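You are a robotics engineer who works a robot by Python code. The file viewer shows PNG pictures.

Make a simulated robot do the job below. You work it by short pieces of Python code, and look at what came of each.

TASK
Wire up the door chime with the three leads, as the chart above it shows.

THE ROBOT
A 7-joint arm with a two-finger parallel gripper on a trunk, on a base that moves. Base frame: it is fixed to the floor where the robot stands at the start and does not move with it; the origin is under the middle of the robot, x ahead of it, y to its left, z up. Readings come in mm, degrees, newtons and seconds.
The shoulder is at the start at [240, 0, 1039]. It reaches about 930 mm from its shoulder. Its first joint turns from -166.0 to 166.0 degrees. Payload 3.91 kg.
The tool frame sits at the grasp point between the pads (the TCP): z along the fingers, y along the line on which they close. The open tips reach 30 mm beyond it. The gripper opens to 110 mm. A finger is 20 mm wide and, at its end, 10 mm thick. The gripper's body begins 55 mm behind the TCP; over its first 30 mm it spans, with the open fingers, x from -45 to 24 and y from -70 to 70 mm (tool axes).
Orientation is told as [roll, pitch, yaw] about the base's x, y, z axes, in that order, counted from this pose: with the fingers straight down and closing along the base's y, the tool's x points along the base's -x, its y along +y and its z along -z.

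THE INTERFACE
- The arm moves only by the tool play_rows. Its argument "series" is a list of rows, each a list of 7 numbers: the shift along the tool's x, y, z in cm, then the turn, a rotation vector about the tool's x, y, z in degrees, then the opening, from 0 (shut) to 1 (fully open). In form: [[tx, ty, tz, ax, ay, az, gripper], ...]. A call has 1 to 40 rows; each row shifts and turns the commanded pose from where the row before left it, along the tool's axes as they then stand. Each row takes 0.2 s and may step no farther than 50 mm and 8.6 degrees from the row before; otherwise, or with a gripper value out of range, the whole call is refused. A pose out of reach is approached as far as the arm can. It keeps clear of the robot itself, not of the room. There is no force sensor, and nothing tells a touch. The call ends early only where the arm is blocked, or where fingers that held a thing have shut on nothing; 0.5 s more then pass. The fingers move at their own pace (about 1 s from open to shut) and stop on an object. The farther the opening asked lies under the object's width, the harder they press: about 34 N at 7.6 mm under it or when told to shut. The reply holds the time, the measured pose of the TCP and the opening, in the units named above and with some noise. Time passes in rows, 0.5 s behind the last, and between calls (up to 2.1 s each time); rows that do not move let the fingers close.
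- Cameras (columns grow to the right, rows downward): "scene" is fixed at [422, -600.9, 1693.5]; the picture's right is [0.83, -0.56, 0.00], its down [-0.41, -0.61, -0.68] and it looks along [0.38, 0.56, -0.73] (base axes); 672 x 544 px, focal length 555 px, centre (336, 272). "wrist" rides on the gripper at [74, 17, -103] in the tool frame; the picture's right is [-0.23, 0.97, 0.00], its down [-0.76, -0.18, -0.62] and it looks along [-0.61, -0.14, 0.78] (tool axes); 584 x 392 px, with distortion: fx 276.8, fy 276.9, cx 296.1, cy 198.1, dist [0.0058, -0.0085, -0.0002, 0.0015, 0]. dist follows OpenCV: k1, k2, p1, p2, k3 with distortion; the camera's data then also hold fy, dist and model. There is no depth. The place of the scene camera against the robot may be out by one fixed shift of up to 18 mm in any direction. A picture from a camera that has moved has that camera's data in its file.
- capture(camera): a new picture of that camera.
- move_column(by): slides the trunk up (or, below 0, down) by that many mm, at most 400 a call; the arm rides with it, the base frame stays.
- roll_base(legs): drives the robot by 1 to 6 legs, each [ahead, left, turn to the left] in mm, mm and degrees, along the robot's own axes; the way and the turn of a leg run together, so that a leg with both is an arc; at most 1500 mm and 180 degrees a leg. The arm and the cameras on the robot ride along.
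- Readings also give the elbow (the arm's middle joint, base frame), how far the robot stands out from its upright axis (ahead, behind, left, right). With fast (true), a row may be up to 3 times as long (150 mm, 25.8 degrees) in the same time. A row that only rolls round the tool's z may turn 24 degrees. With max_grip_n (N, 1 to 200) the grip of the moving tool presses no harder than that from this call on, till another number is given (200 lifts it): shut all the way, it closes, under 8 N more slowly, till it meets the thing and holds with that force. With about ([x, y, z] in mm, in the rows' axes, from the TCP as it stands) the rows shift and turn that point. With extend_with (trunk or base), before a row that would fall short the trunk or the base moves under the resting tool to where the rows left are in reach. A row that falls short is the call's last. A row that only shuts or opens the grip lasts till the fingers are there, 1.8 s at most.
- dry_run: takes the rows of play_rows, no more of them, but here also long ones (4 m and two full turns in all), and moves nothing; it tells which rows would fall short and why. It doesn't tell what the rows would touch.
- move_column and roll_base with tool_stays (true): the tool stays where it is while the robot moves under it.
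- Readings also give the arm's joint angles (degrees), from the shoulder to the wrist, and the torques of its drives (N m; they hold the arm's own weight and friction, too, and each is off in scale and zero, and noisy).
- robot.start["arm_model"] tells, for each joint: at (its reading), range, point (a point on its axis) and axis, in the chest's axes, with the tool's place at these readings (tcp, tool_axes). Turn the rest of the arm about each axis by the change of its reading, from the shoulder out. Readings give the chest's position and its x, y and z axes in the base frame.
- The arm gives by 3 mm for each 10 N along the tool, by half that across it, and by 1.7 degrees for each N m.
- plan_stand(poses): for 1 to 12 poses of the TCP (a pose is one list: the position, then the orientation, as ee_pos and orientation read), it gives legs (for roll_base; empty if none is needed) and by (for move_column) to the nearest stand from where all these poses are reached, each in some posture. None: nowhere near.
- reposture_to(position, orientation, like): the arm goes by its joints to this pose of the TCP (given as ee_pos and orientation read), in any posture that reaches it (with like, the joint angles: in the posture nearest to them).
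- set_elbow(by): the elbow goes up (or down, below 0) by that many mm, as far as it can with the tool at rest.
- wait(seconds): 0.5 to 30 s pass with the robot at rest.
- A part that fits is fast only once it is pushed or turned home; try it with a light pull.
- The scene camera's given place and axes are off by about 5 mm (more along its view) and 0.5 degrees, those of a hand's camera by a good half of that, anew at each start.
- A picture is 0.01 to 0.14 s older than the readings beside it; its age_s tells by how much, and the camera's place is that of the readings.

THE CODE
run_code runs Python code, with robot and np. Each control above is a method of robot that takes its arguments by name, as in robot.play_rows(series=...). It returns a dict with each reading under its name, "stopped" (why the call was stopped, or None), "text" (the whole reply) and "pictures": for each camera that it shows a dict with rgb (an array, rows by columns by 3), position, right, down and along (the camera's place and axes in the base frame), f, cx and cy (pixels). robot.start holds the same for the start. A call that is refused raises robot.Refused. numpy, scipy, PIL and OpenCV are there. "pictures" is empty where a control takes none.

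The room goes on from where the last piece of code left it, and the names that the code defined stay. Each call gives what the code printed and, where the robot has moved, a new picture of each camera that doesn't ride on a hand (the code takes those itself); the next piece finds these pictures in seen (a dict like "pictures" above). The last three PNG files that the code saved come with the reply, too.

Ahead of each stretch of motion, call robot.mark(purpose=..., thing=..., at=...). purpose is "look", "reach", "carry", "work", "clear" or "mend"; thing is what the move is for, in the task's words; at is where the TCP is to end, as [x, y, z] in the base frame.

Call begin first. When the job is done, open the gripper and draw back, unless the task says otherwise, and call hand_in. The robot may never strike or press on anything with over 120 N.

Request:
begin()

```text
The code runs in /workdir/runs/start0.
clock: 0.0
ee_pos: [553.3, 274.4, 999.8]
orientation: [0.0, -0.1, 0.1]
grip_width: 109.9
joint angles: [20.9, 112.0, -77.6, 114.7, -65.0, 91.4, -83.5]
joint torques: [-0.34, 12.18, 8.0, -3.42, -0.06, 0.06, -0.01]
elbow: [564.3, -83.7, 1180.3]
trunk travel left (down, up): [-554.0, 128.0]
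robot x, y, heading: [-0.6, -0.2, -0.0]
stands out: [638.0, 340.0, 345.0, 340.0]
chest position: [139.5, 0.7, 1039.0]
chest axes: [[1.0, 0.0, 0.0], [0.0, 1.0, 0.0], [0.0, 0.0, 1.0]]
at 0 s; pictures: scene
```

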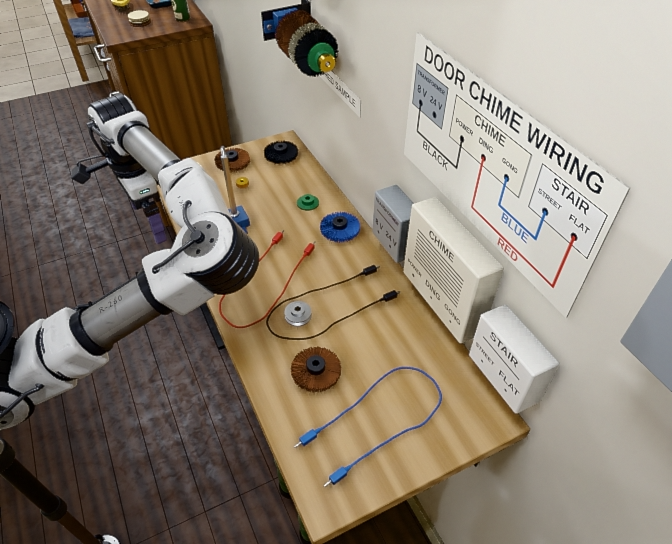

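```python
from PIL import Image
import cv2, json
s=robot.start
for k,v in s.items():
    if k not in('pictures',): print(k, v)
p=s['pictures']['scene']
print({k:v for k,v in p.items() if k!='rgb'})
def crop(img,x0,y0,x1,y1,sc,name):
    im=Image.fromarray(img[y0:y1,x0:x1]).resize(((x1-x0)*sc,(y1-y0)*sc),Image.BICUBIC); im.save(name)
crop(p['rgb'],390,20,650,320,4,'a.png')
crop(p['rgb'],350,170,580,430,4,'b.png')
w=robot.capture(camera='wrist')
print(w['text'])
pw=w['pictures']['wrist']
print({k:v for k,v in pw.items() if k!='rgb'})
Image.fromarray(pw['rgb']).resize((1168,784),Image.BICUBIC).save('c.png')
```

```text
stopped None
text clock: 0.0
ee_pos: [553.3, 274.4, 999.8]
orientation: [0.0, -0.1, 0.1]
grip_width: 109.9
joint angles: [20.9, 112.0, -77.6, 114.7, -65.0, 91.4, -83.5]
joint torques: [-0.34, 12.18, 8.0, -3.42, -0.06, 0.06, -0.01]
elbow: [564.3, -83.7, 1180.3]
trunk travel left (down, up): [-554.0, 128.0]
robot x, y, heading: [-0.6, -0.2, -0.0]
stands out: [638.0, 340.0, 345.0, 340.0]
chest position: [139.5, 0.7, 1039.0]
chest axes: [[1.0, 0.0, 0.0], [0.0, 1.0, 0.0], [0.0, 0.0, 1.0]]
clock 0.0
ee_pos [553.3, 274.4, 999.8]
orientation [0.0, -0.1, 0.1]
grip_width 109.9
joint angles [20.9, 112.0, -77.6, 114.7, -65.0, 91.4, -83.5]
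joint torques [-0.34, 12.18, 8.0, -3.42, -0.06, 0.06, -0.01]
elbow [564.3, -83.7, 1180.3]
trunk travel left (down, up) [-554.0, 128.0]
robot x, y, heading [-0.6, -0.2, -0.0]
stands out [638.0, 340.0, 345.0, 340.0]
chest position [139.5, 0.7, 1039.0]
chest axes [[1.0, 0.0, 0.0], [0.0, 1.0, 0.0], [0.0, 0.0, 1.0]]
arm_model {'at': [20.86, 112.0, -77.63, 114.67, -65.0, 91.39, -83.51], 'range': [[-164.0, 164.0], [-66.0, 124.0], [-147.0, 147.0], [2.0, 147.0], [-164.0, 164.0], [-115.0, 115.0], [-172.0, 172.0]], 'point': [[100.0, 0.0, 100.0], [100.0, 0.0, 0.0], [193.6, -35.7, 40.5], [421.5, -85.6, 141.9], [440.2, 32.1, 159.6], [412.4, 275.2, 165.5], [412.4, 275.2, 95.5]], 'axis': [[0.0, 0.0, -1.0], [-0.356, -0.9345, 0.0], [0.8664, -0.3301, 0.3747], [-0.4183, -0.07, 0.9056], [-0.1138, 0.9932, 0.0242], [-0.9935, -0.1138, -0.0011], [0.0011, 0.0, -1.0]], 'slides': [False, False, False, False, False, False, False], 'tcp': [412.6, 275.2, -39.5], 'tool_axes': [[-1.0, -0.0008, -0.0011], [-0.0008, 1.0, 0.0], [0.0011, 0.0, -1.0]]}
{'position': array([ 422. , -600.9, 1693.5]), 'right': array([ 0.8305, -0.5571,  0.    ]), 'down': array([-0.409 , -0.6097, -0.679 ]), 'along': array([ 0.3782,  0.5639, -0.7341]), 'f': 554.9, 'cx': 336.0, 'cy': 272.0, 'age_s': 0.134}
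taken
{'position': array([ 479.6,  293.4, 1101.5]), 'right': array([2.271e-01, 9.739e-01, 5.000e-04]), 'down': array([ 0.76  , -0.1776,  0.6252]), 'along': array([ 0.609 , -0.1415, -0.7804]), 'f': 276.8, 'cx': 296.1, 'cy': 198.1, 'fy': 276.9, 'dist': array([ 0.0058, -0.0085, -0.0002,  0.0015,  0.    ]), 'model': 'radial', 'age_s': 0.116}
at 0 s; pictures: a.png, b.png, c.png
```

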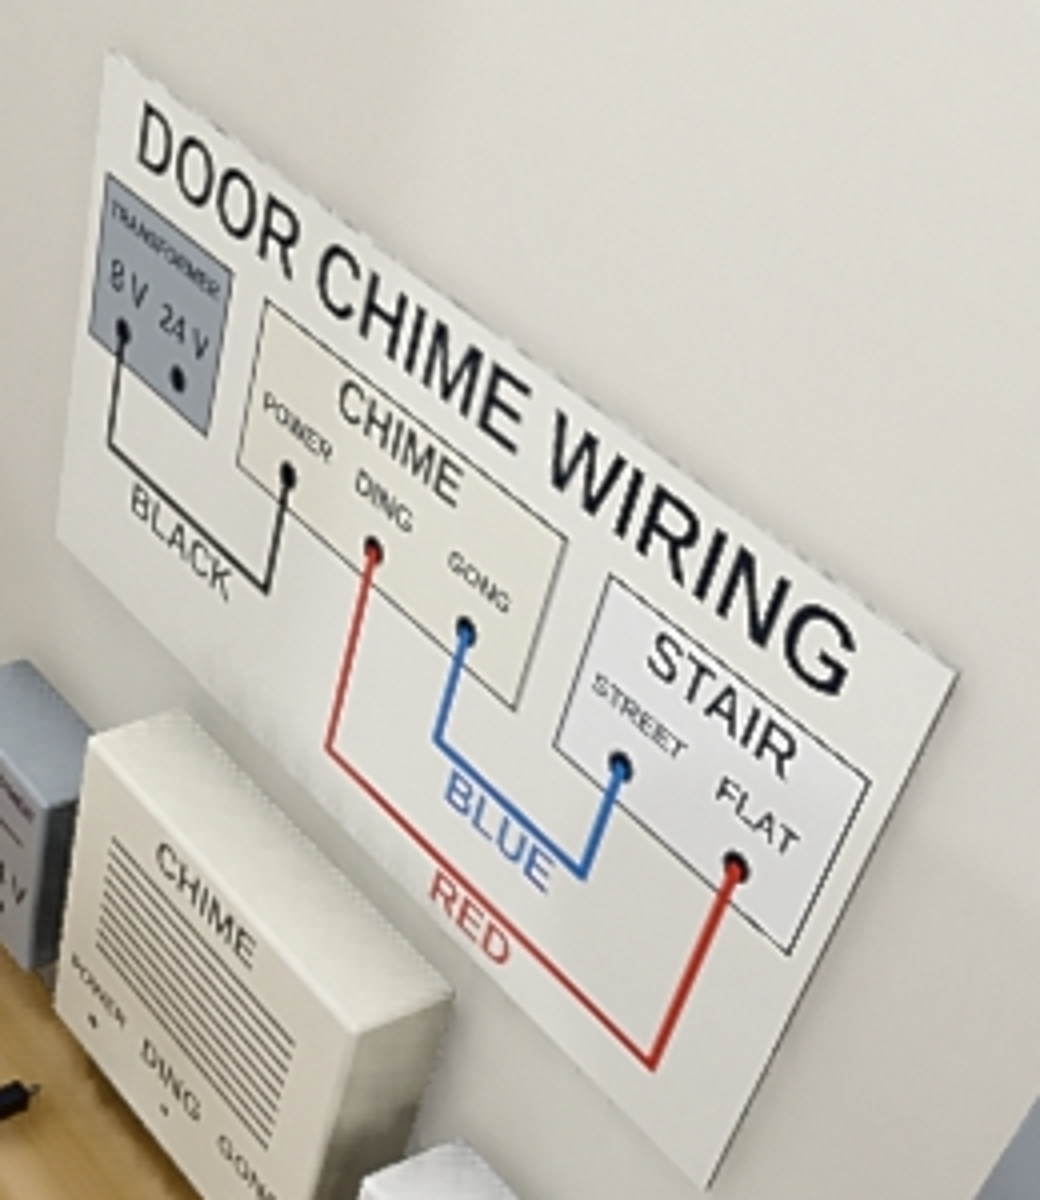

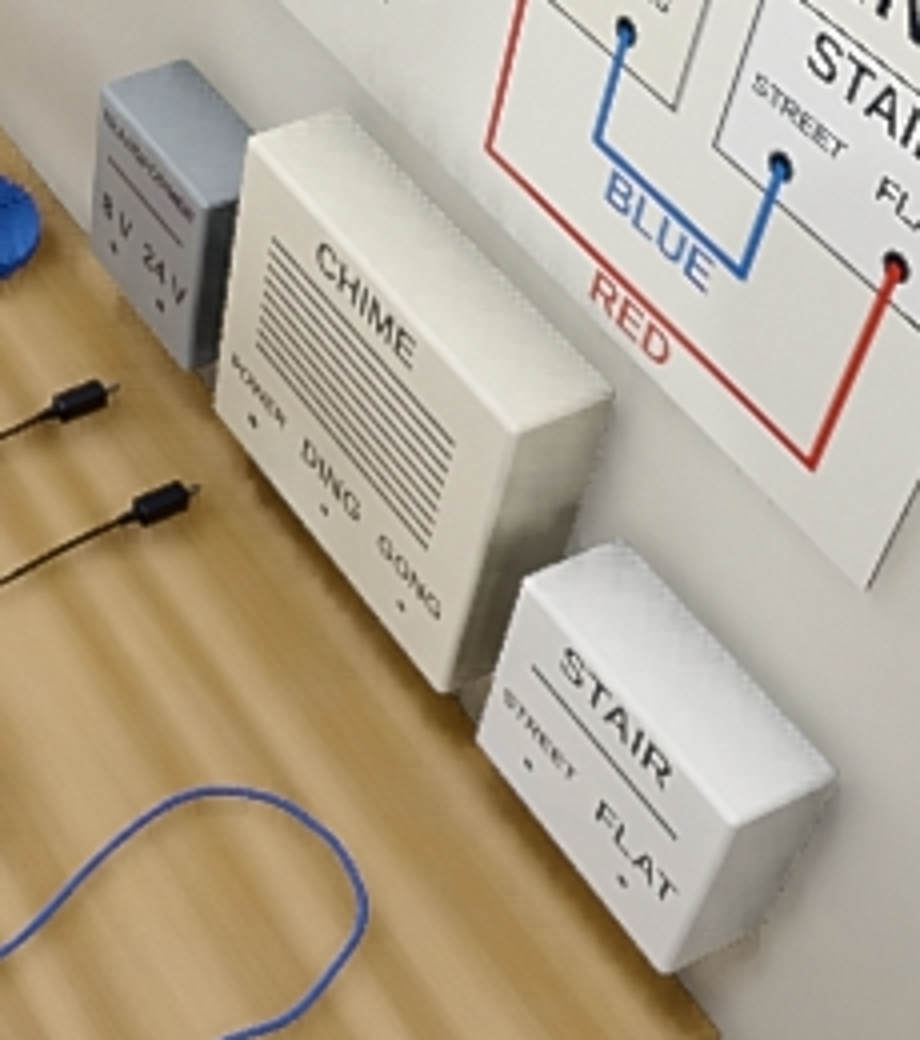

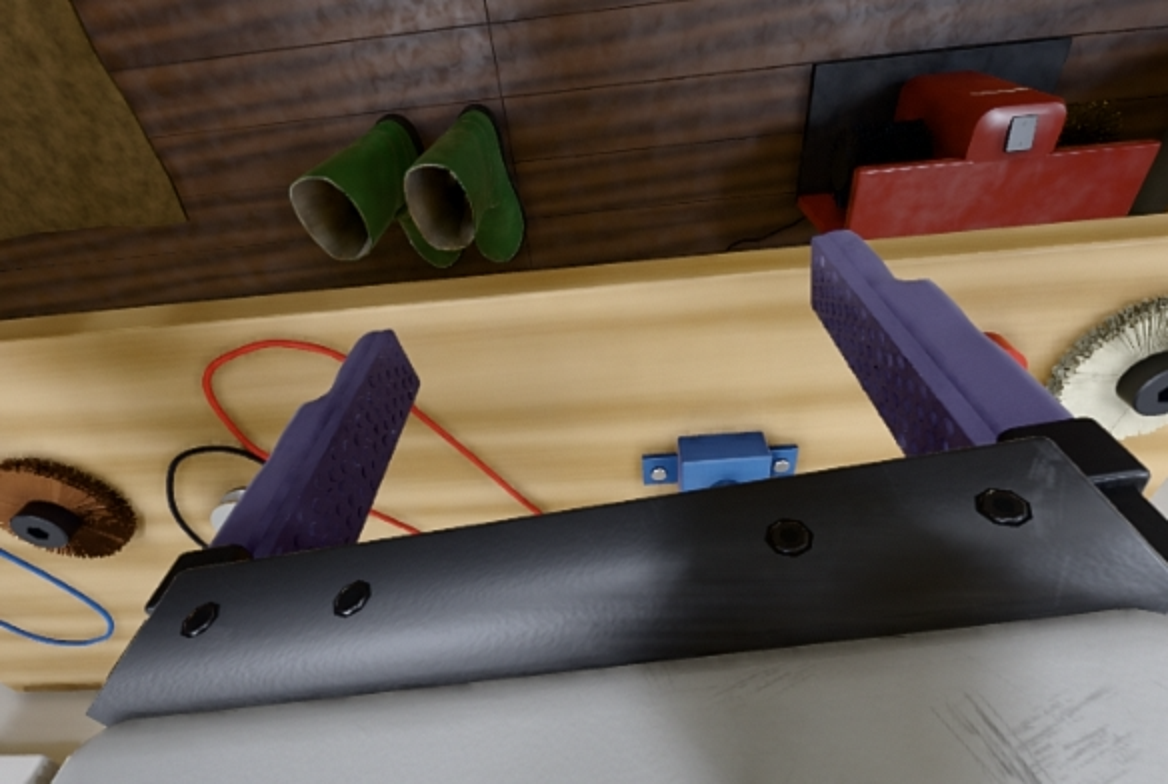

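```python
P0=p; W0=pw
# average several scene pictures to lower grain
def avgcap(cam,n=6):
    ims=[];
    for i in range(n):
        r=robot.capture(camera=cam); q=r['pictures'][cam]; ims.append(q['rgb'].astype(float))
    q=dict(q); q['rgb']=np.clip(np.mean(ims,0),0,255).astype(np.uint8); return q
P0=avgcap('scene')
crop(P0['rgb'],200,200,420,400,5,'a.png')
crop(P0['rgb'],270,340,470,520,5,'b.png')
crop(P0['rgb'],120,100,380,280,4,'c.png')
r=robot.capture(camera='scene'); print({k:v for k,v in r.items() if k!='pictures'})
```

```text
{'stopped': None, 'text': 'taken', 'taken': ''}
at 0 s; pictures: a.png, b.png, c.png
```

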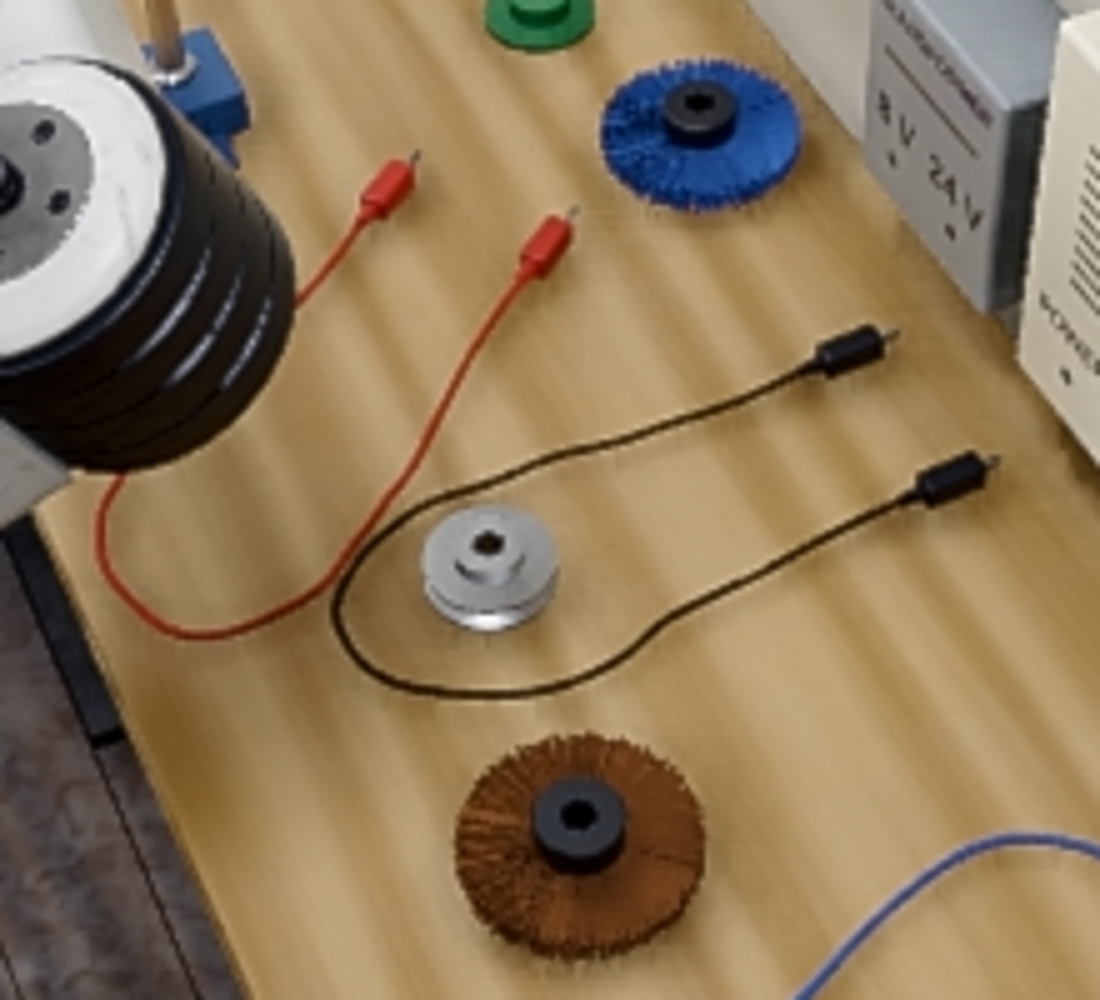

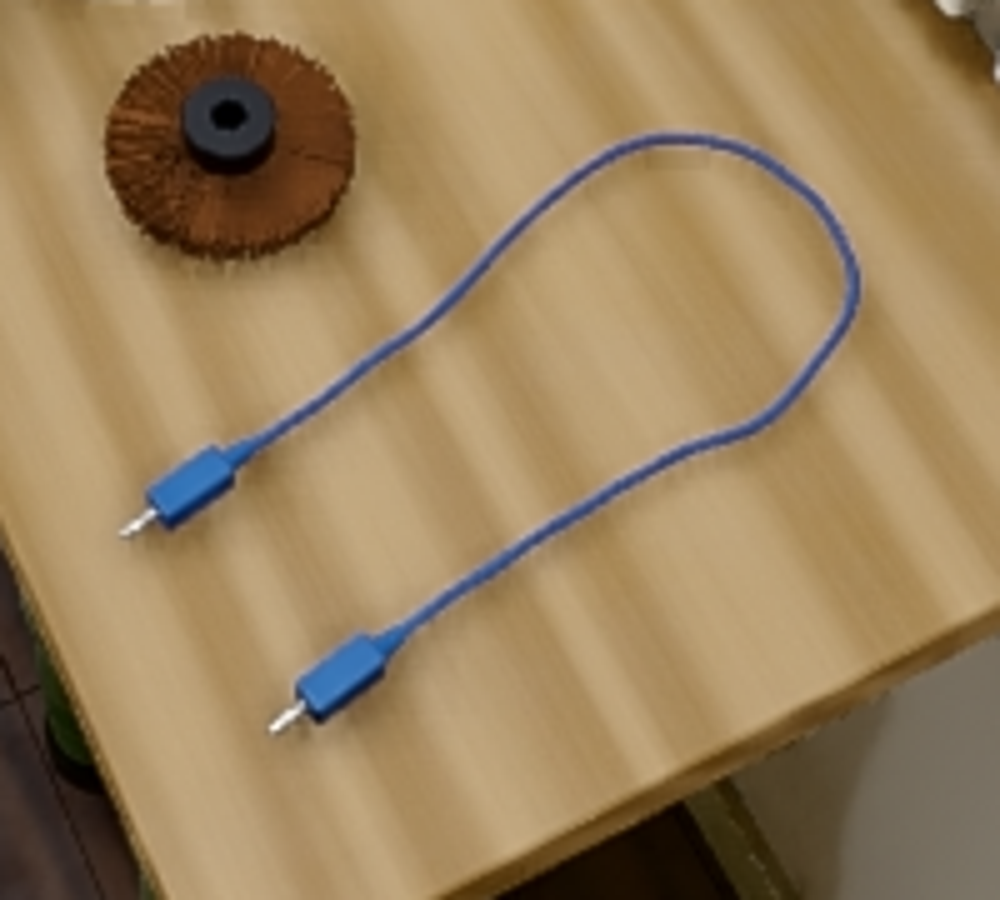

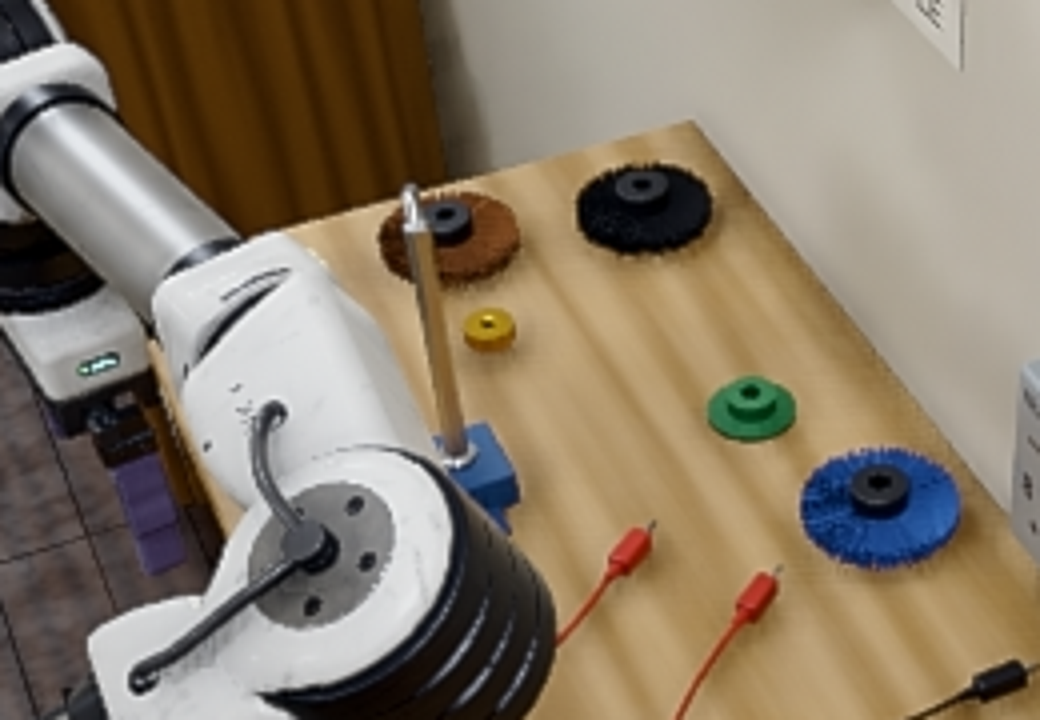

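```python
from scipy.spatial.transform import Rotation as Rot
from scipy.optimize import least_squares
np.set_printoptions(precision=2,suppress=True,linewidth=150)
def ray(c,u,v):
    if 'dist' in c:
        K=np.array([[c['f'],0,c['cx']],[0,c['fy'],c['cy']],[0,0,1]])
        x,y=cv2.undistortPoints(np.array([[[u,v]]],float),K,np.array(c['dist'],float))[0,0]
    else: x,y=(u-c['cx'])/c['f'],(v-c['cy'])/c['f']
    d=x*np.array(c['right'])+y*np.array(c['down'])+np.array(c['along'])
    return np.array(c['position'],float),d/np.linalg.norm(d)
def proj(c,P):
    P=np.atleast_2d(P)-c['position']
    Q=np.stack([P@c['right'],P@c['down'],P@c['along']],1)
    if 'dist' in c:
        K=np.array([[c['f'],0,c['cx']],[0,c['fy'],c['cy']],[0,0,1]])
        return cv2.projectPoints(Q.astype(float),np.zeros(3),np.zeros(3),K,np.array(c['dist'],float))[0][:,0].squeeze()
    return (Q[:,:2]/Q[:,2:]*c['f']+[c['cx'],c['cy']]).squeeze()
def onz(c,u,v,z):
    o,d=ray(c,u,v); return o+d*(z-o[2])/d[2]
def onplane(c,u,v,p0,n):
    o,d=ray(c,u,v); n=np.array(n,float); return o+d*((np.array(p0)-o)@n)/(d@n)
def tri(obs):
    A=np.zeros((3,3));b=np.zeros(3);rs=[ray(*o) for o in obs]
    for o,d in rs:
        M=np.eye(3)-np.outer(d,d);A+=M;b+=M@o
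    X=np.linalg.solve(A,b)
    return X,[round(float(np.linalg.norm(np.cross(X-o,d))),1) for o,d in rs]
print('brown hub',tri([(P0,200+578/5,200+815/5),(W0,35/2,533/2)]))
print('blue block corner?',tri([(P0,200+238/5,200+165/5),(W0,643/2,485/2)]))
for z in (740,760,780,800,820):
    print(z,'front edge scene',onz(P0,312,540,z),onz(P0,207,303,z),'wrist',onz(W0,0,172,z),onz(W0,580,116,z), 'back',onz(P0,529,430,z),onz(P0,293,130,z))
```

```text
brown hub (array([ 689.75, -133.74,  875.23]), [3.7, 3.7])
blue block corner? (array([763.5 , 262.31, 842.99]), [1.3, 1.3])
740 front edge scene [ 551.95 -337.37  740.  ] [622.43 213.43 740.  ] wrist [ 605.07 -212.9   740.  ] [710.42 634.03 740.  ] back [ 988.07 -398.85  740.  ] [1134.15  697.61  740.  ]
760 front edge scene [ 549.23 -342.9   760.  ] [618.22 196.35 760.  ] wrist [ 598.13 -184.89  760.  ] [697.65 615.19 760.  ] back [ 976.2  -403.08  760.  ] [1119.21  670.37  760.  ]
780 front edge scene [ 546.5  -348.42  780.  ] [614.02 179.27 780.  ] wrist [ 591.19 -156.88  780.  ] [684.88 596.34 780.  ] back [ 964.33 -407.32  780.  ] [1104.27  643.14  780.  ]
800 front edge scene [ 543.78 -353.95  800.  ] [609.81 162.19 800.  ] wrist [ 584.25 -128.87  800.  ] [672.11 577.5  800.  ] back [ 952.45 -411.56  800.  ] [1089.34  615.9   800.  ]
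820 front edge scene [ 541.05 -359.48  820.  ] [605.61 145.11 820.  ] wrist [ 577.31 -100.85  820.  ] [659.34 558.65 820.  ] back [ 940.58 -415.8   820.  ] [1074.4   588.66  820.  ]
at 0 s; pictures: none, as the robot has not moved
```

```python
zt=836
for n,uv in dict(fr=(312,541),br=(529,429),bl=(293,130)).items(): print(n,onz(P0,*uv,zt))
A=lambda x,y:(200+x/5-.4,200+y/5-.4)
B=lambda x,y:(270+x/5-.4,340+y/5-.4)
pl=dict(r1=(A(372,207),A(405,168),A(418,152)),r2=(A(533,263),A(563,222),A(576,208)),k1=(A(820,358),A(878,340),A(898,334)),k2=(A(922,490),A(980,466),A(999,459)),
 b1=(B(226,460),B(155,505),B(120,535)),b2=(B(376,646),B(304,697),B(270,731)))
for k,(a,b,c) in pl.items():
    a=onz(P0,*a,zt+12);b=onz(P0,*b,zt+12);c=onz(P0,*c,zt+7)
    print(k,a,b,c,np.linalg.norm(b-a),np.degrees(np.arctan2(*(b-a)[[1,0]])))
a=onz(P0,529,429,zt);b=onz(P0,293,130,zt)
t=(b-a)/np.linalg.norm(b-a); nrm=np.array([t[1],-t[0],0]); print(t,nrm,np.degrees(np.arctan2(nrm[1],nrm[0])),a@nrm)
C=lambda x,y:(350+x/4-.4,170+y/4-.4)
# box top corners: back (wall), front
for n,(bk,fr) in dict(chR=(C(612,392),C(517,435)),chL=(C(340,110),C(250,137)),stR=(C(836,772),C(735,822)),stL=(C(620,540),C(525,580)),trL=(C(188,60),C(102,88))).items():
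    for off in (0,10):
        X=onplane(P0,*bk,a+off*nrm,nrm); Y=onz(P0,*fr,X[2]); print(n,off,X,Y,(X-Y)@nrm,(X-Y)@t)
socks=dict(v8=C(114,247),v24=C(160,306),power=C(253,422),ding=C(325,510),gong=C(402,605),street=C(529,765),flat=C(623,881))
for n,uv in socks.items(): 
    X=onplane(P0,*uv,a-45*nrm,nrm);print(n,X,X@t)
for n,uv in dict(pul=A(488,545),blue=A(700,103),brown=A(578,815)).items(): print(n,onz(P0,*uv,zt+30))
print('spindle base',onz(P0,120+458/4,100+458/4,zt+40))
o,d=ray(P0,120+412/4,100+188/4)
for z in (1000,1030,1060): print(o+d*(z-o[2])/d[2])
```

```text
fr [ 538.14 -365.06  836.  ]
br [ 932.44 -417.93  836.  ]
bl [1062.45  566.87  836.  ]
r1 [796.38 200.93 848.  ] [820.83 214.47 848.  ] [833.27 225.12 843.  ] 27.94620485183297 28.979413647997088
r2 [836.72 132.29 848.  ] [860.82 146.4  848.  ] [872.86 155.09 843.  ] 27.92895797304461 30.36792107541223
k1 [906.49  18.5  848.  ] [932.64  13.32 848.  ] [944.74  15.04 843.  ] 26.65896110613217 -11.201271220647591
k2 [898.28 -62.31 848.  ] [925.22 -65.24 848.  ] [936.89 -63.41 843.  ] 27.105751584015632 -6.2016092108779795
b1 [ 630.18 -228.07  848.  ] [ 602.67 -228.51  848.  ] [ 588.96 -228.82  843.  ] 27.513400958890223 -179.08500653066312
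b2 [ 635.62 -307.05  848.  ] [ 608.03 -307.98  848.  ] [ 594.59 -309.26  843.  ] 27.608533802950053 -178.0661206697947
[ 0.13  0.99 -0.  ] [ 0.99 -0.13  0.  ] -7.520610757079529 979.1141599809332
chR 0 [ 952.89 -263.01 1080.19] [ 907.54 -259.05 1080.19] 45.47715734178603 2.0133450818332204
chR 10 [ 963.9  -256.   1067.47] [ 917.61 -251.96 1067.47] 46.420477429687075 2.0551073416265995
chL 0 [ 977.33  -77.85 1079.41] [ 933.81  -70.17 1079.41] 44.154849067938905 -1.916929232359893
chL 10 [ 988.85  -67.   1066.67] [ 944.42  -59.16 1066.67] 45.07074088129413 -1.9566915648731305
stR 0 [ 933.51 -409.75 1022.97] [ 887.78 -404.1  1022.97] 46.07919783928548 0.37898124787598886
stR 10 [ 944.12 -405.79 1009.06] [ 897.44 -400.02 1009.06] 47.03500588659752 0.3868423510089872
stL 0 [ 949.48 -288.84 1020.37] [ 904.52 -282.69 1020.37] 45.37100127398968 -0.2141429973056816
stL 10 [ 960.42 -282.37 1006.4 ] [ 914.53 -276.09 1006.4 ] 46.31211939595739 -0.21858490622989224
trL 0 [ 992.95   40.47 1022.09] [ 945.83   46.5  1022.09] 47.51101227896046 0.18761713615481382
trL 10 [1004.8    53.77 1008.16] [ 956.69   59.93 1008.16] 48.49652005690749 0.19150882648260162
v8 [946.04  28.94 932.35] 152.51099528469408
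v24 [940.02 -16.67 931.51] 106.50555682171277
power [ 928.76 -101.98  931.83] 20.45148439761832
ding [ 920.79 -162.33  933.06] -40.415906197626725
gong [ 912.88 -222.26  933.81] -100.87187997809578
street [ 900.98 -312.39  933.25] -191.77823979196089
flat [ 893.07 -372.29  934.05] -252.1993492827551
pul [733.45  -3.14 866.  ]
blue [942.36 160.58 866.  ]
brown [ 696.5  -125.69  866.  ]
spindle base [752.91 296.95 876.  ]
[ 781.44  371.3  1000.  ]
[ 765.9   329.24 1030.  ]
[ 750.35  287.19 1060.  ]
at 0 s; pictures: none, as the robot has not moved
```

```python
from scipy.interpolate import CubicSpline, PchipInterpolator
R0=np.diag([-1.,1,-1])
def Rof(o): return Rot.from_euler('xyz',o,degrees=True).as_matrix()@R0
def Oof(R): return Rot.from_matrix(R@R0.T).as_euler('xyz',degrees=True)
TILT=25
def hv(h): return np.array([np.cos(np.radians(h)),np.sin(np.radians(h)),0])
def lv(h): return hv(h+90)
UP=np.array([0,0,1.])
def gpose(front,h,zt): 
    p=np.array([front[0],front[1],zt+33.])-26.7*hv(h); return list(p)+[0,-TILT,h]
poses={'k1':gpose((932.6,13.3),-11,836),'k2':gpose((925,-65),-6,836),'r1':gpose((821,214),29,836),'r2':gpose((861,146),30,836),'b1':gpose((603,-228),-179,836),'b2':gpose((608,-308),-178,836)}
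S0={n:onplane(P0,*uv,a-45*nrm,nrm) for n,uv in socks.items()}
for n in ('v8','power','ding','gong','street','flat'): poses[n]=gpose(S0[n],-7.5,S0[n][2]-6)
for n,q in poses.items():
    r=robot.plan_stand(poses=[[float(x) for x in q]]); print(n,np.array(q),r['text'])
print(robot.plan_stand(poses=[[float(x) for x in q] for q in poses.values()])['text'])
AM=s['arm_model']
def fk(q,chest=np.array([139.5,0.7,1039.])):
    T=np.eye(4);pts=[]
    for i in range(7):
        ax=np.array(AM['axis'][i]);pt=np.array(AM['point'][i])
        pts.append(T[:3,:3]@pt+T[:3,3]+chest)
        Ri=Rot.from_rotvec(ax/np.linalg.norm(ax)*np.radians(q[i]-AM['at'][i])).as_matrix()
        Ti=np.eye(4);Ti[:3,:3]=Ri;Ti[:3,3]=pt-Ri@pt;T=T@Ti
    return T[:3,:3]@AM['tcp']+T[:3,3]+chest,T[:3,:3]@np.array(AM['tool_axes']).T,pts
rng=np.array(AM['range'])
def ik(pose,q0,chest=np.array([139.5,0.7,1039.]),lim=True):
    R=Rof(pose[3:]);q0=np.array(q0,float)
    def f(q):
        p,Rr,_=fk(q,chest);return np.r_[p-pose[:3],Rot.from_matrix(Rr@R.T).as_rotvec()*300,(q-q0)*0.02]
    r=least_squares(f,np.clip(q0,rng[:,0]+.1,rng[:,1]-.1),bounds=(rng[:,0],rng[:,1]) if lim else (-np.inf,np.inf));return r.x,np.linalg.norm(r.fun[:6])
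for n,q in poses.items():
    x,e=ik(np.array(q),s['joint angles']);print(n,x,round(e,1),fk(x)[2][3])
```

```text
k1 [906.39  18.39 869.     0.   -25.   -11.  ] legs: []
by: 0.0
k2 [898.45 -62.21 869.     0.   -25.    -6.  ] legs: []
by: 0.0
r1 [797.65 201.06 869.     0.   -25.    29.  ] legs: []
by: 0.0
r2 [837.88 132.65 869.     0.   -25.    30.  ] legs: []
by: 0.0
b1 [ 629.7  -227.53  869.      0.    -25.   -179.  ] legs: []
by: 0.0
b2 [ 634.68 -307.07  869.      0.    -25.   -178.  ] legs: []
by: 0.0
v8 [919.57  32.42 959.35   0.   -25.    -7.5 ] legs: [[75.0, 0.0, 0.0]]
by: 0.0
power [902.28 -98.5  958.83   0.   -25.    -7.5 ] legs: [[75.0, 0.0, 0.0]]
by: 0.0
ding [ 894.32 -158.84  960.06    0.    -25.     -7.5 ] legs: [[75.0, 0.0, 0.0]]
by: 0.0
gong [ 886.4  -218.78  960.81    0.    -25.     -7.5 ] legs: [[75.0, 0.0, 0.0]]
by: 0.0
street [ 874.51 -308.9   960.25    0.    -25.     -7.5 ] legs: [[75.0, 0.0, 0.0]]
by: 0.0
flat [ 866.6  -368.8   961.05    0.    -25.     -7.5 ] legs: [[75.0, -75.0, 0.0]]
by: 0.0
legs: [[75.0, -75.0, 0.0]]
by: 0.0
k1 [  37.44  102.57 -101.95   83.79  -98.12   66.38 -118.67] 0.0 [ 540.71 -186.45 1110.23]
k2 [  47.46  101.41 -100.15   85.78  -96.32   63.17 -131.82] 0.0 [ 504.51 -236.68 1104.14]
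r1 [  32.37  101.09  -96.78  102.    -97.98   62.46 -135.18] 0.0 [ 557.29 -159.25 1104.18]
r2 [  38.49   98.78  -95.57   96.74  -94.63   61.61 -148.72] 0.0 [ 540.23 -193.53 1090.58]
b1 [  64.49  124.   -123.02   97.38  -49.68   83.28    9.68] 0.0 [ 399.37 -265.58 1224.37]
b2 [  68.35  118.34 -121.43   87.12  -56.16   89.24    0.7 ] 0.0 [ 387.63 -290.78 1193.67]
v8 [  35.24  107.04  -95.06   77.67  -91.78   72.84 -127.84] 0.0 [ 541.63 -169.68 1141.52]
power [  49.97  105.49  -92.28   81.08  -90.46   70.84 -138.95] 0.0 [ 489.88 -242.51 1133.8 ]
ding [  55.3   104.34  -91.04   79.82  -89.47   70.5  -145.71] 0.0 [ 467.14 -266.05 1127.59]
gong [  59.51  103.    -89.93   76.83  -88.34   70.46 -153.22] 0.0 [ 447.88 -283.62 1120.03]
street [  63.47  100.79  -88.52   68.78  -86.39   70.94 -165.87] 0.0 [ 428.96 -299.74 1107.3 ]
flat [  65.06   97.31  -83.91   63.39  -89.98   73.45 -172.  ] 9.6 [ 421.68 -307.82 1088.53]
at 0 s; pictures: scene
```

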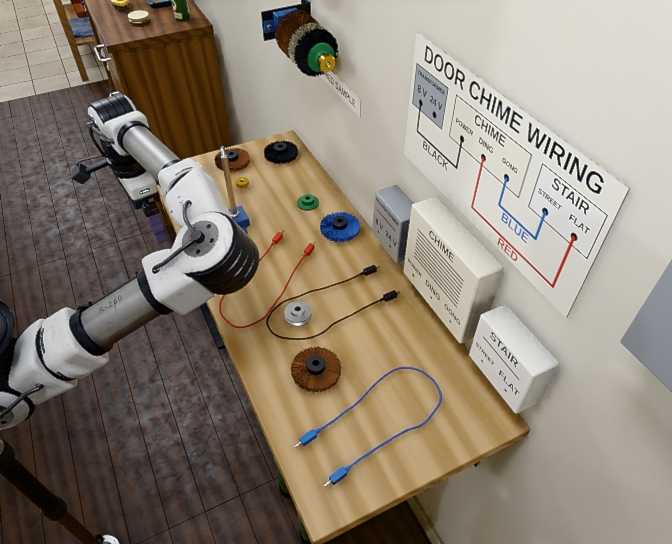

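```python
CUR=dict(p=np.array(s['ee_pos'],float),R=Rof(s['orientation']),g=1.0)
def rows_of(path,p=None,R=None):
    p=CUR['p'] if p is None else p; R=CUR['R'] if R is None else R; rows=[]
    for (q,Rq,g) in path:
        rows.append([float(x) for x in np.r_[R.T@(q-p)/10,Rot.from_matrix(R.T@Rq).as_rotvec(degrees=True),np.clip(g,0,1)]]);p,R=q,Rq
    return rows
seq=['k1','v8','k2','power','b2','gong','b1','street']
for sq in (seq[:4],['k1','ding','gong','street','flat'],['k2','b2','gong']):
    try:
        print(sq,robot.dry_run(series=rows_of([(np.array(poses[n][:3]),Rof(poses[n][3:]),.4) for n in sq]))['text'])
    except Exception as e: print(e)
for sh in ([75,-75,0],[75,-150,0],[75,-150,60],[50,-200,60]):
    print(sh)
    for n,q in poses.items():
        ch=np.array([139.5,.7,1039])+sh
        x,e=ik(np.array(q),s['joint angles'],ch);print('  ',n,x.round(0),round(e,1),fk(x,ch)[2][3].round(0))
print('boots',onz(W0,165,108,350),onz(W0,220,103,350),onz(W0,238,55,0),onz(W0,197,60,0),'mat',onz(W0,93,110,0),onz(W0,38,0,0))
```

```text
['k1', 'v8', 'k2', 'power'] every row is in reach
['k1', 'ding', 'gong', 'street', 'flat'] would fall short: row 5 (row 5: joint 7 at its end (1 is at the shoulder); short by 14.0 mm and 0.0 degrees; another posture of the arm reaches the last pose; with extend_with the robot looks for a place from which the rows are in reach)
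['k2', 'b2', 'gong'] every row is in reach
[75, -75, 0]
   k1 [  36.  105. -101.  100. -101.   70. -102.] 0.0 [ 616. -254. 1128.]
   k2 [  49.  105.  -99.  104. -101.   66. -114.] 0.0 [ 572. -314. 1125.]
   r1 [  25.  103.  -97.  110. -102.   66. -118.] 0.0 [ 648. -189. 1118.]
   r2 [  34.  102.  -96.  109. -100.   63. -131.] 0.0 [ 627. -241. 1110.]
   b1 [  74.  124. -111.  118.  -53.   81.   25.] 0.0 [ 429. -359. 1230.]
   b2 [  78.  124. -115.  111.  -56.   83.   13.] 0.0 [ 410. -367. 1228.]
   v8 [  35.  110.  -93.   94.  -93.   76. -111.] 0.0 [ 611. -241. 1161.]
   power [  53.  108.  -90.  101.  -93.   73. -122.] 0.0 [ 546. -328. 1152.]
   ding [  61.  107.  -88.  101.  -92.   72. -128.] 0.0 [ 514. -357. 1145.]
   gong [  67.  105.  -87.  100.  -91.   72. -136.] 0.0 [ 483. -380. 1136.]
   street [  74.  103.  -86.   96.  -90.   71. -148.] 0.0 [ 443. -402. 1121.]
   flat [  78.  101.  -85.   91.  -88.   72. -157.] 0.0 [ 425. -411. 1111.]
[75, -150, 0]
   k1 [  26.  105. -102.   95. -101.   73.  -97.] 0.0 [ 644. -272. 1125.]
   k2 [  39.  105. -100.  102. -102.   69. -106.] 0.0 [ 607. -342. 1127.]
   r1 [  13.  103.  -98.  101. -102.   67. -116.] 0.0 [ 666. -193. 1114.]
   r2 [  22.  102.  -98.  102. -100.   64. -126.] 0.0 [ 654. -251. 1110.]
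   b1 [  67.  124. -109.  122.  -50.   78.   36.] 0.0 [ 465. -417. 1231.]
   b2 [  74.  124. -111.  117.  -53.   81.   24.] 0.0 [ 432. -433. 1230.]
   v8 [  25.  110.  -95.   89.  -94.   78. -107.] 0.0 [ 637. -259. 1161.]
   power [  44.  110.  -91.  100.  -93.   75. -114.] 0.0 [ 581. -362. 1160.]
   ding [  53.  109.  -89.  103.  -93.   74. -119.] 0.0 [ 549. -399. 1155.]
   gong [  60.  107.  -88.  104.  -93.   73. -126.] 0.0 [ 515. -430. 1148.]
   street [  70.  105.  -86.  102.  -91.   72. -137.] 0.0 [ 467. -463. 1133.]
   flat [  75.  103.  -85.   99.  -90.   72. -146.] 0.0 [ 440. -478. 1123.]
[75, -150, 60]
   k1 [  25.  100. -107.   94. -107.   69.  -94.] 0.0 [ 651. -268. 1154.]
   k2 [  38.  101. -106.  102. -107.   65. -103.] 0.0 [ 617. -339. 1159.]
   r1 [  12.   99. -104.  101. -108.   63. -113.] 0.0 [ 671. -188. 1145.]
   r2 [  21.   98. -104.  102. -106.   60. -123.] 0.0 [ 660. -246. 1144.]
   b1 [  59.  124. -122.  122.  -52.   68.   34.] 0.0 [ 498. -399. 1285.]
   b2 [  66.  124. -124.  117.  -54.   71.   23.] 0.0 [ 467. -420. 1284.]
   v8 [  24.  106. -100.   91.  -98.   74. -103.] 0.0 [ 645. -261. 1195.]
   power [  44.  107.  -97.  102.  -99.   70. -110.] 0.0 [ 589. -363. 1199.]
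   ding [  52.  106.  -96.  105.  -98.   68. -116.] 0.0 [ 555. -401. 1197.]
   gong [  60.  106.  -95.  106.  -97.   67. -122.] 0.0 [ 520. -432. 1193.]
   street [  70.  104.  -94.  104.  -95.   65. -134.] 0.0 [ 470. -465. 1181.]
   flat [  75.  102.  -93.  101.  -94.   64. -143.] 0.0 [ 441. -480. 1171.]
[50, -200, 60]
   k1 [  16.   99. -107.   84. -105.   70.  -96.] 0.0 [ 642. -266. 1145.]
   k2 [  29.  100. -106.   94. -106.   66. -103.] 0.0 [ 618. -342. 1152.]
   r1 [   3.   97. -104.   89. -105.   63. -117.] 0.0 [ 649. -186. 1136.]
   r2 [  13.   97. -104.   91. -104.   60. -126.] 0.0 [ 647. -244. 1135.]
   b1 [  50.  124. -123.  118.  -48.   67.   38.] 0.0 [ 512. -416. 1284.]
   b2 [  58.  124. -125.  115.  -51.   70.   27.] 0.0 [ 480. -446. 1284.]
   v8 [  15.  105. -101.   80.  -97.   74. -105.] 0.0 [ 636. -257. 1185.]
   power [  35.  106.  -99.   94.  -98.   71. -109.] 0.0 [ 595. -368. 1195.]
   ding [  43.  106.  -97.   98.  -98.   69. -113.] 0.0 [ 566. -411. 1196.]
   gong [  51.  106.  -96.  101.  -97.   68. -119.] 0.0 [ 534. -448. 1194.]
   street [  62.  104.  -95.  101.  -96.   66. -129.] 0.0 [ 485. -491. 1186.]
   flat [  68.  103.  -94.  100.  -95.   65. -137.] 0.0 [ 455. -511. 1178.]
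boots [ 673.55 -123.24  350.  ] [695.22  30.23 350.  ] [648.07  39.29   0.  ] [ 629.48 -112.12    0.  ] mat [ 704.04 -607.81    0.  ] [ 340.74 -540.63    0.  ]
at 0 s; pictures: scene
```

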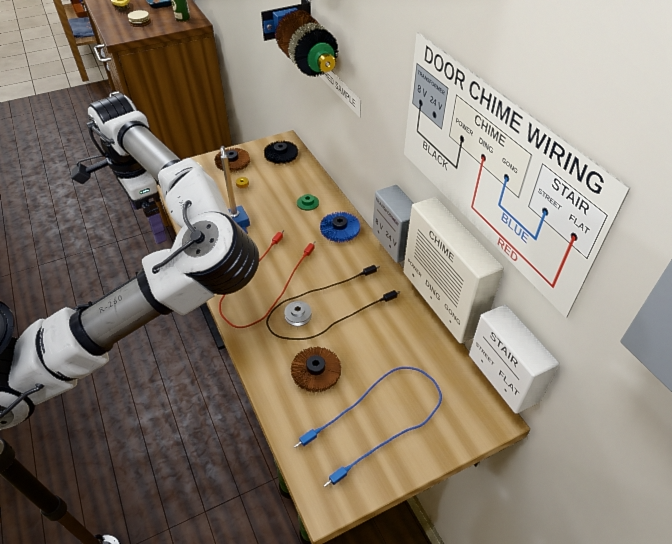

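```python
robot.mark(purpose='reach',thing='black lead',at=[906,18,869])
r=robot.roll_base(legs=[[75,-95,0]])
print(r['text']); print(r['pictures'].keys())
LAST=r
W1=avgcap('wrist',3); P1=avgcap('scene',3)
print({k:v for k,v in W1.items() if k!='rgb'});print({k:v for k,v in P1.items() if k!='rgb'})
Image.fromarray(W1['rgb']).resize((1168,784),Image.BICUBIC).save('c.png')
```

```text
clock: 1.7
ee_pos: [627.1, 180.2, 999.8]
orientation: [0.0, -0.1, 0.1]
grip_width: 109.9
joint angles: [20.9, 112.0, -77.6, 114.7, -65.0, 91.4, -83.5]
joint torques: [-0.55, 12.43, 8.64, -3.64, -0.05, 0.01, -0.05]
elbow: [634.6, -180.3, 1179.7]
trunk travel left (down, up): [-554.0, 128.0]
robot x, y, heading: [73.8, -96.7, -0.2]
stands out: [638.0, 340.0, 345.0, 340.0]
chest position: [215.3, -95.0, 1039.6]
chest axes: [[1.0, -0.0001, -0.0001], [0.0001, 1.0, 0.0001], [0.0001, -0.0001, 1.0]]
dict_keys([])
{'position': array([ 553.6,  198.1, 1101.4]), 'right': array([ 0.23,  0.97, -0.  ]), 'down': array([ 0.76, -0.18,  0.62]), 'along': array([ 0.61, -0.14, -0.78]), 'f': 276.8, 'cx': 296.1, 'cy': 198.1, 'fy': 276.9, 'dist': array([ 0.01, -0.01, -0.  ,  0.  ,  0.  ]), 'model': 'radial', 'age_s': 0.111}
{'position': array([ 422. , -600.9, 1693.5]), 'right': array([ 0.83, -0.56,  0.  ]), 'down': array([-0.41, -0.61, -0.68]), 'along': array([ 0.38,  0.56, -0.73]), 'f': 554.9, 'cx': 336.0, 'cy': 272.0, 'age_s': 0.129}
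at 2 s; pictures: scene, c.png
```

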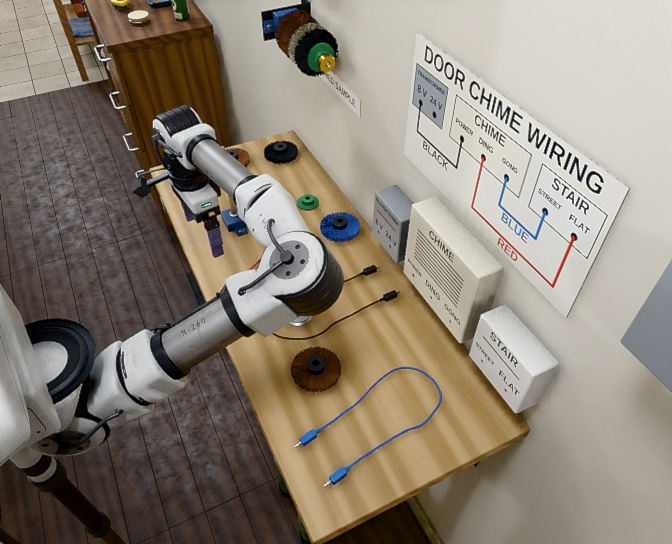

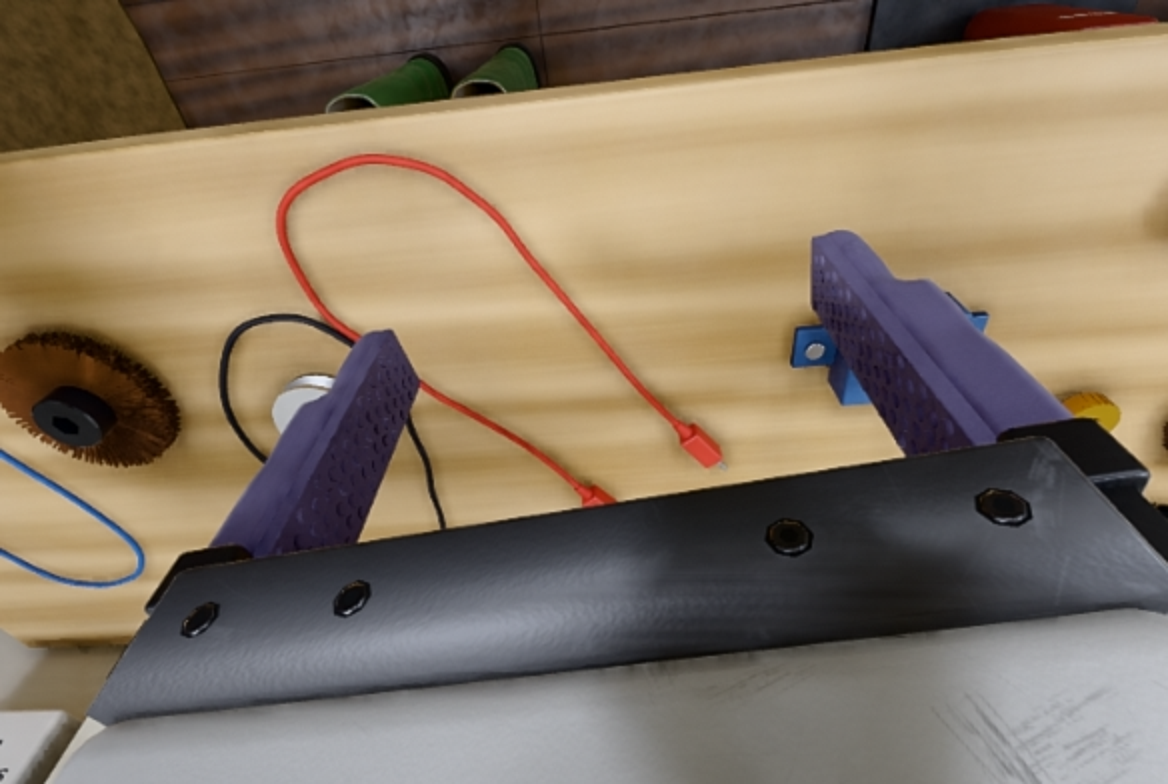

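```python
print(np.array([robot.capture(camera='wrist')['pictures']['wrist']['position'] for i in range(5)]))
from scipy.spatial.transform import RotationSpline, Slerp
CUR=dict(p=np.array(LAST['ee_pos'],float),R=Rof(LAST['orientation']),g=1.0,o=np.array(LAST['orientation'],float))
def mkpath(wps,g=None,v=36,w=7.5,gspan=(0,1),nmin=2,ease=True):
    # wps: list of 6-vectors (pos, rpy; yaw unwrapped by caller)
    X=np.array([np.r_[CUR['p'],CUR['o']]]+[np.array(x,float) for x in wps])
    d=np.maximum(np.linalg.norm(np.diff(X[:,:3],axis=0),axis=1)/v,np.linalg.norm(np.diff(X[:,3:],axis=0),axis=1)/w)+1e-6
    u=np.r_[0,np.cumsum(d)]; f=PchipInterpolator(u,X)
    uu=np.linspace(0,u[-1],600);Y=f(uu)
    dd=np.maximum(np.linalg.norm(np.diff(Y[:,:3],axis=0),axis=1)/v,np.linalg.norm(np.diff(Y[:,3:],axis=0),axis=1)/w)+1e-9
    L=np.r_[0,np.cumsum(dd)]
    n=max(nmin,int(np.ceil(L[-1])))
    while True:
        k=np.arange(n); wt=np.minimum(1,np.minimum(k+1,n-k)/3.) if ease else np.ones(n)
        if L[-1]/wt.sum()<=1: break
        n+=1
    fr=np.cumsum(wt)/wt.sum(); Z=f(np.interp(fr*L[-1],L,uu))
    g=CUR['g'] if g is None else g
    gs=CUR['g']+(g-CUR['g'])*np.clip(((k+1)/n-gspan[0])/(gspan[1]-gspan[0]),0,1)
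    return [(z[:3],Rof(z[3:]),gg) for z,gg in zip(Z,gs)],X[-1]
LOG=[]
def play(path,end,**kw):
    global LAST
    rows=rows_of(path)
    r=robot.play_rows(series=rows,**kw); LAST=r
    CUR.update(p=path[-1][0].copy(),R=path[-1][1].copy(),g=path[-1][2],o=np.array(end[3:],float))
    LOG.append((dict(CUR),{k:v for k,v in r.items() if k!='pictures'}))
    print('t',r['clock'],'stop',r['stopped'],'ee',r['ee_pos'],r['orientation'],'err',np.array(r['ee_pos'])-CUR['p'],'w',r['grip_width'],'\n  q',r['joint angles'],'tau',r['joint torques'],'elbow',r['elbow'],'chest z',r['chest position'][2])
    if r['stopped']: print(r['text'])
    return r
def go(wps,g=None,kw={},**k):
    path,end=mkpath(wps,g,**k); return play(path,end,**kw)
def dry(wps,g=None,**k):
    path,end=mkpath(wps,g,**k); print(len(path),robot.dry_run(series=rows_of(path))['text'])
def grip(g,**kw): return play([(CUR['p'],CUR['R'],g)],np.r_[CUR['p'],CUR['o']],**kw)
def avgcap(cam,n=5):
    qs=[robot.capture(camera=cam)['pictures'][cam] for i in range(n)]
    q=dict(qs[-1]); q['rgb']=np.clip(np.mean([x['rgb'].astype(float) for x in qs],0)+.5,0,255).astype(np.uint8)
    for k in('position','right','down','along'): q[k]=np.mean([x[k] for x in qs],0)
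    q['cmd']=dict(CUR); q['ee']=np.array(LAST['ee_pos']); q['ori']=np.array(LAST['orientation'])
    return q
WS={0:W0,1:W1};PS={0:P0,1:P1}
def snap():
    i=max(WS)+1; WS[i]=avgcap('wrist'); PS[i]=avgcap('scene',3)
    Image.fromarray(WS[i]['rgb']).resize((1168,784),Image.BICUBIC).save('w.png'); print('snap',i,WS[i]['position']); return i
robot.mark(purpose='reach',thing='black lead',at=[906,18,869])
go([[690,90,998,0,-12,-5],[790,38,985,0,-25,-10]],g=0.42)
snap()
```

```text
[[ 553.6  198.1 1101.4]
 [ 553.6  198.1 1101.4]
 [ 553.6  198.1 1101.4]
 [ 553.6  198.1 1101.4]
 [ 553.6  198.1 1101.4]]
t 4.0 stop None ee [789.6, 37.4, 985.4] [0.0, -25.0, -10.0] err [-0.4 -0.6  0.4] w 46.2 
  q [41.0, 108.6, -80.4, 116.7, -94.1, 88.7, -92.4] tau [-0.43, 12.76, 8.97, -2.9, -0.62, -0.12, 0.07] elbow [591.8, -292.0, 1161.0] chest z 1039.3
snap 2 [ 684.4   74.8 1046.1]
at 4 s; pictures: scene, w.png
```

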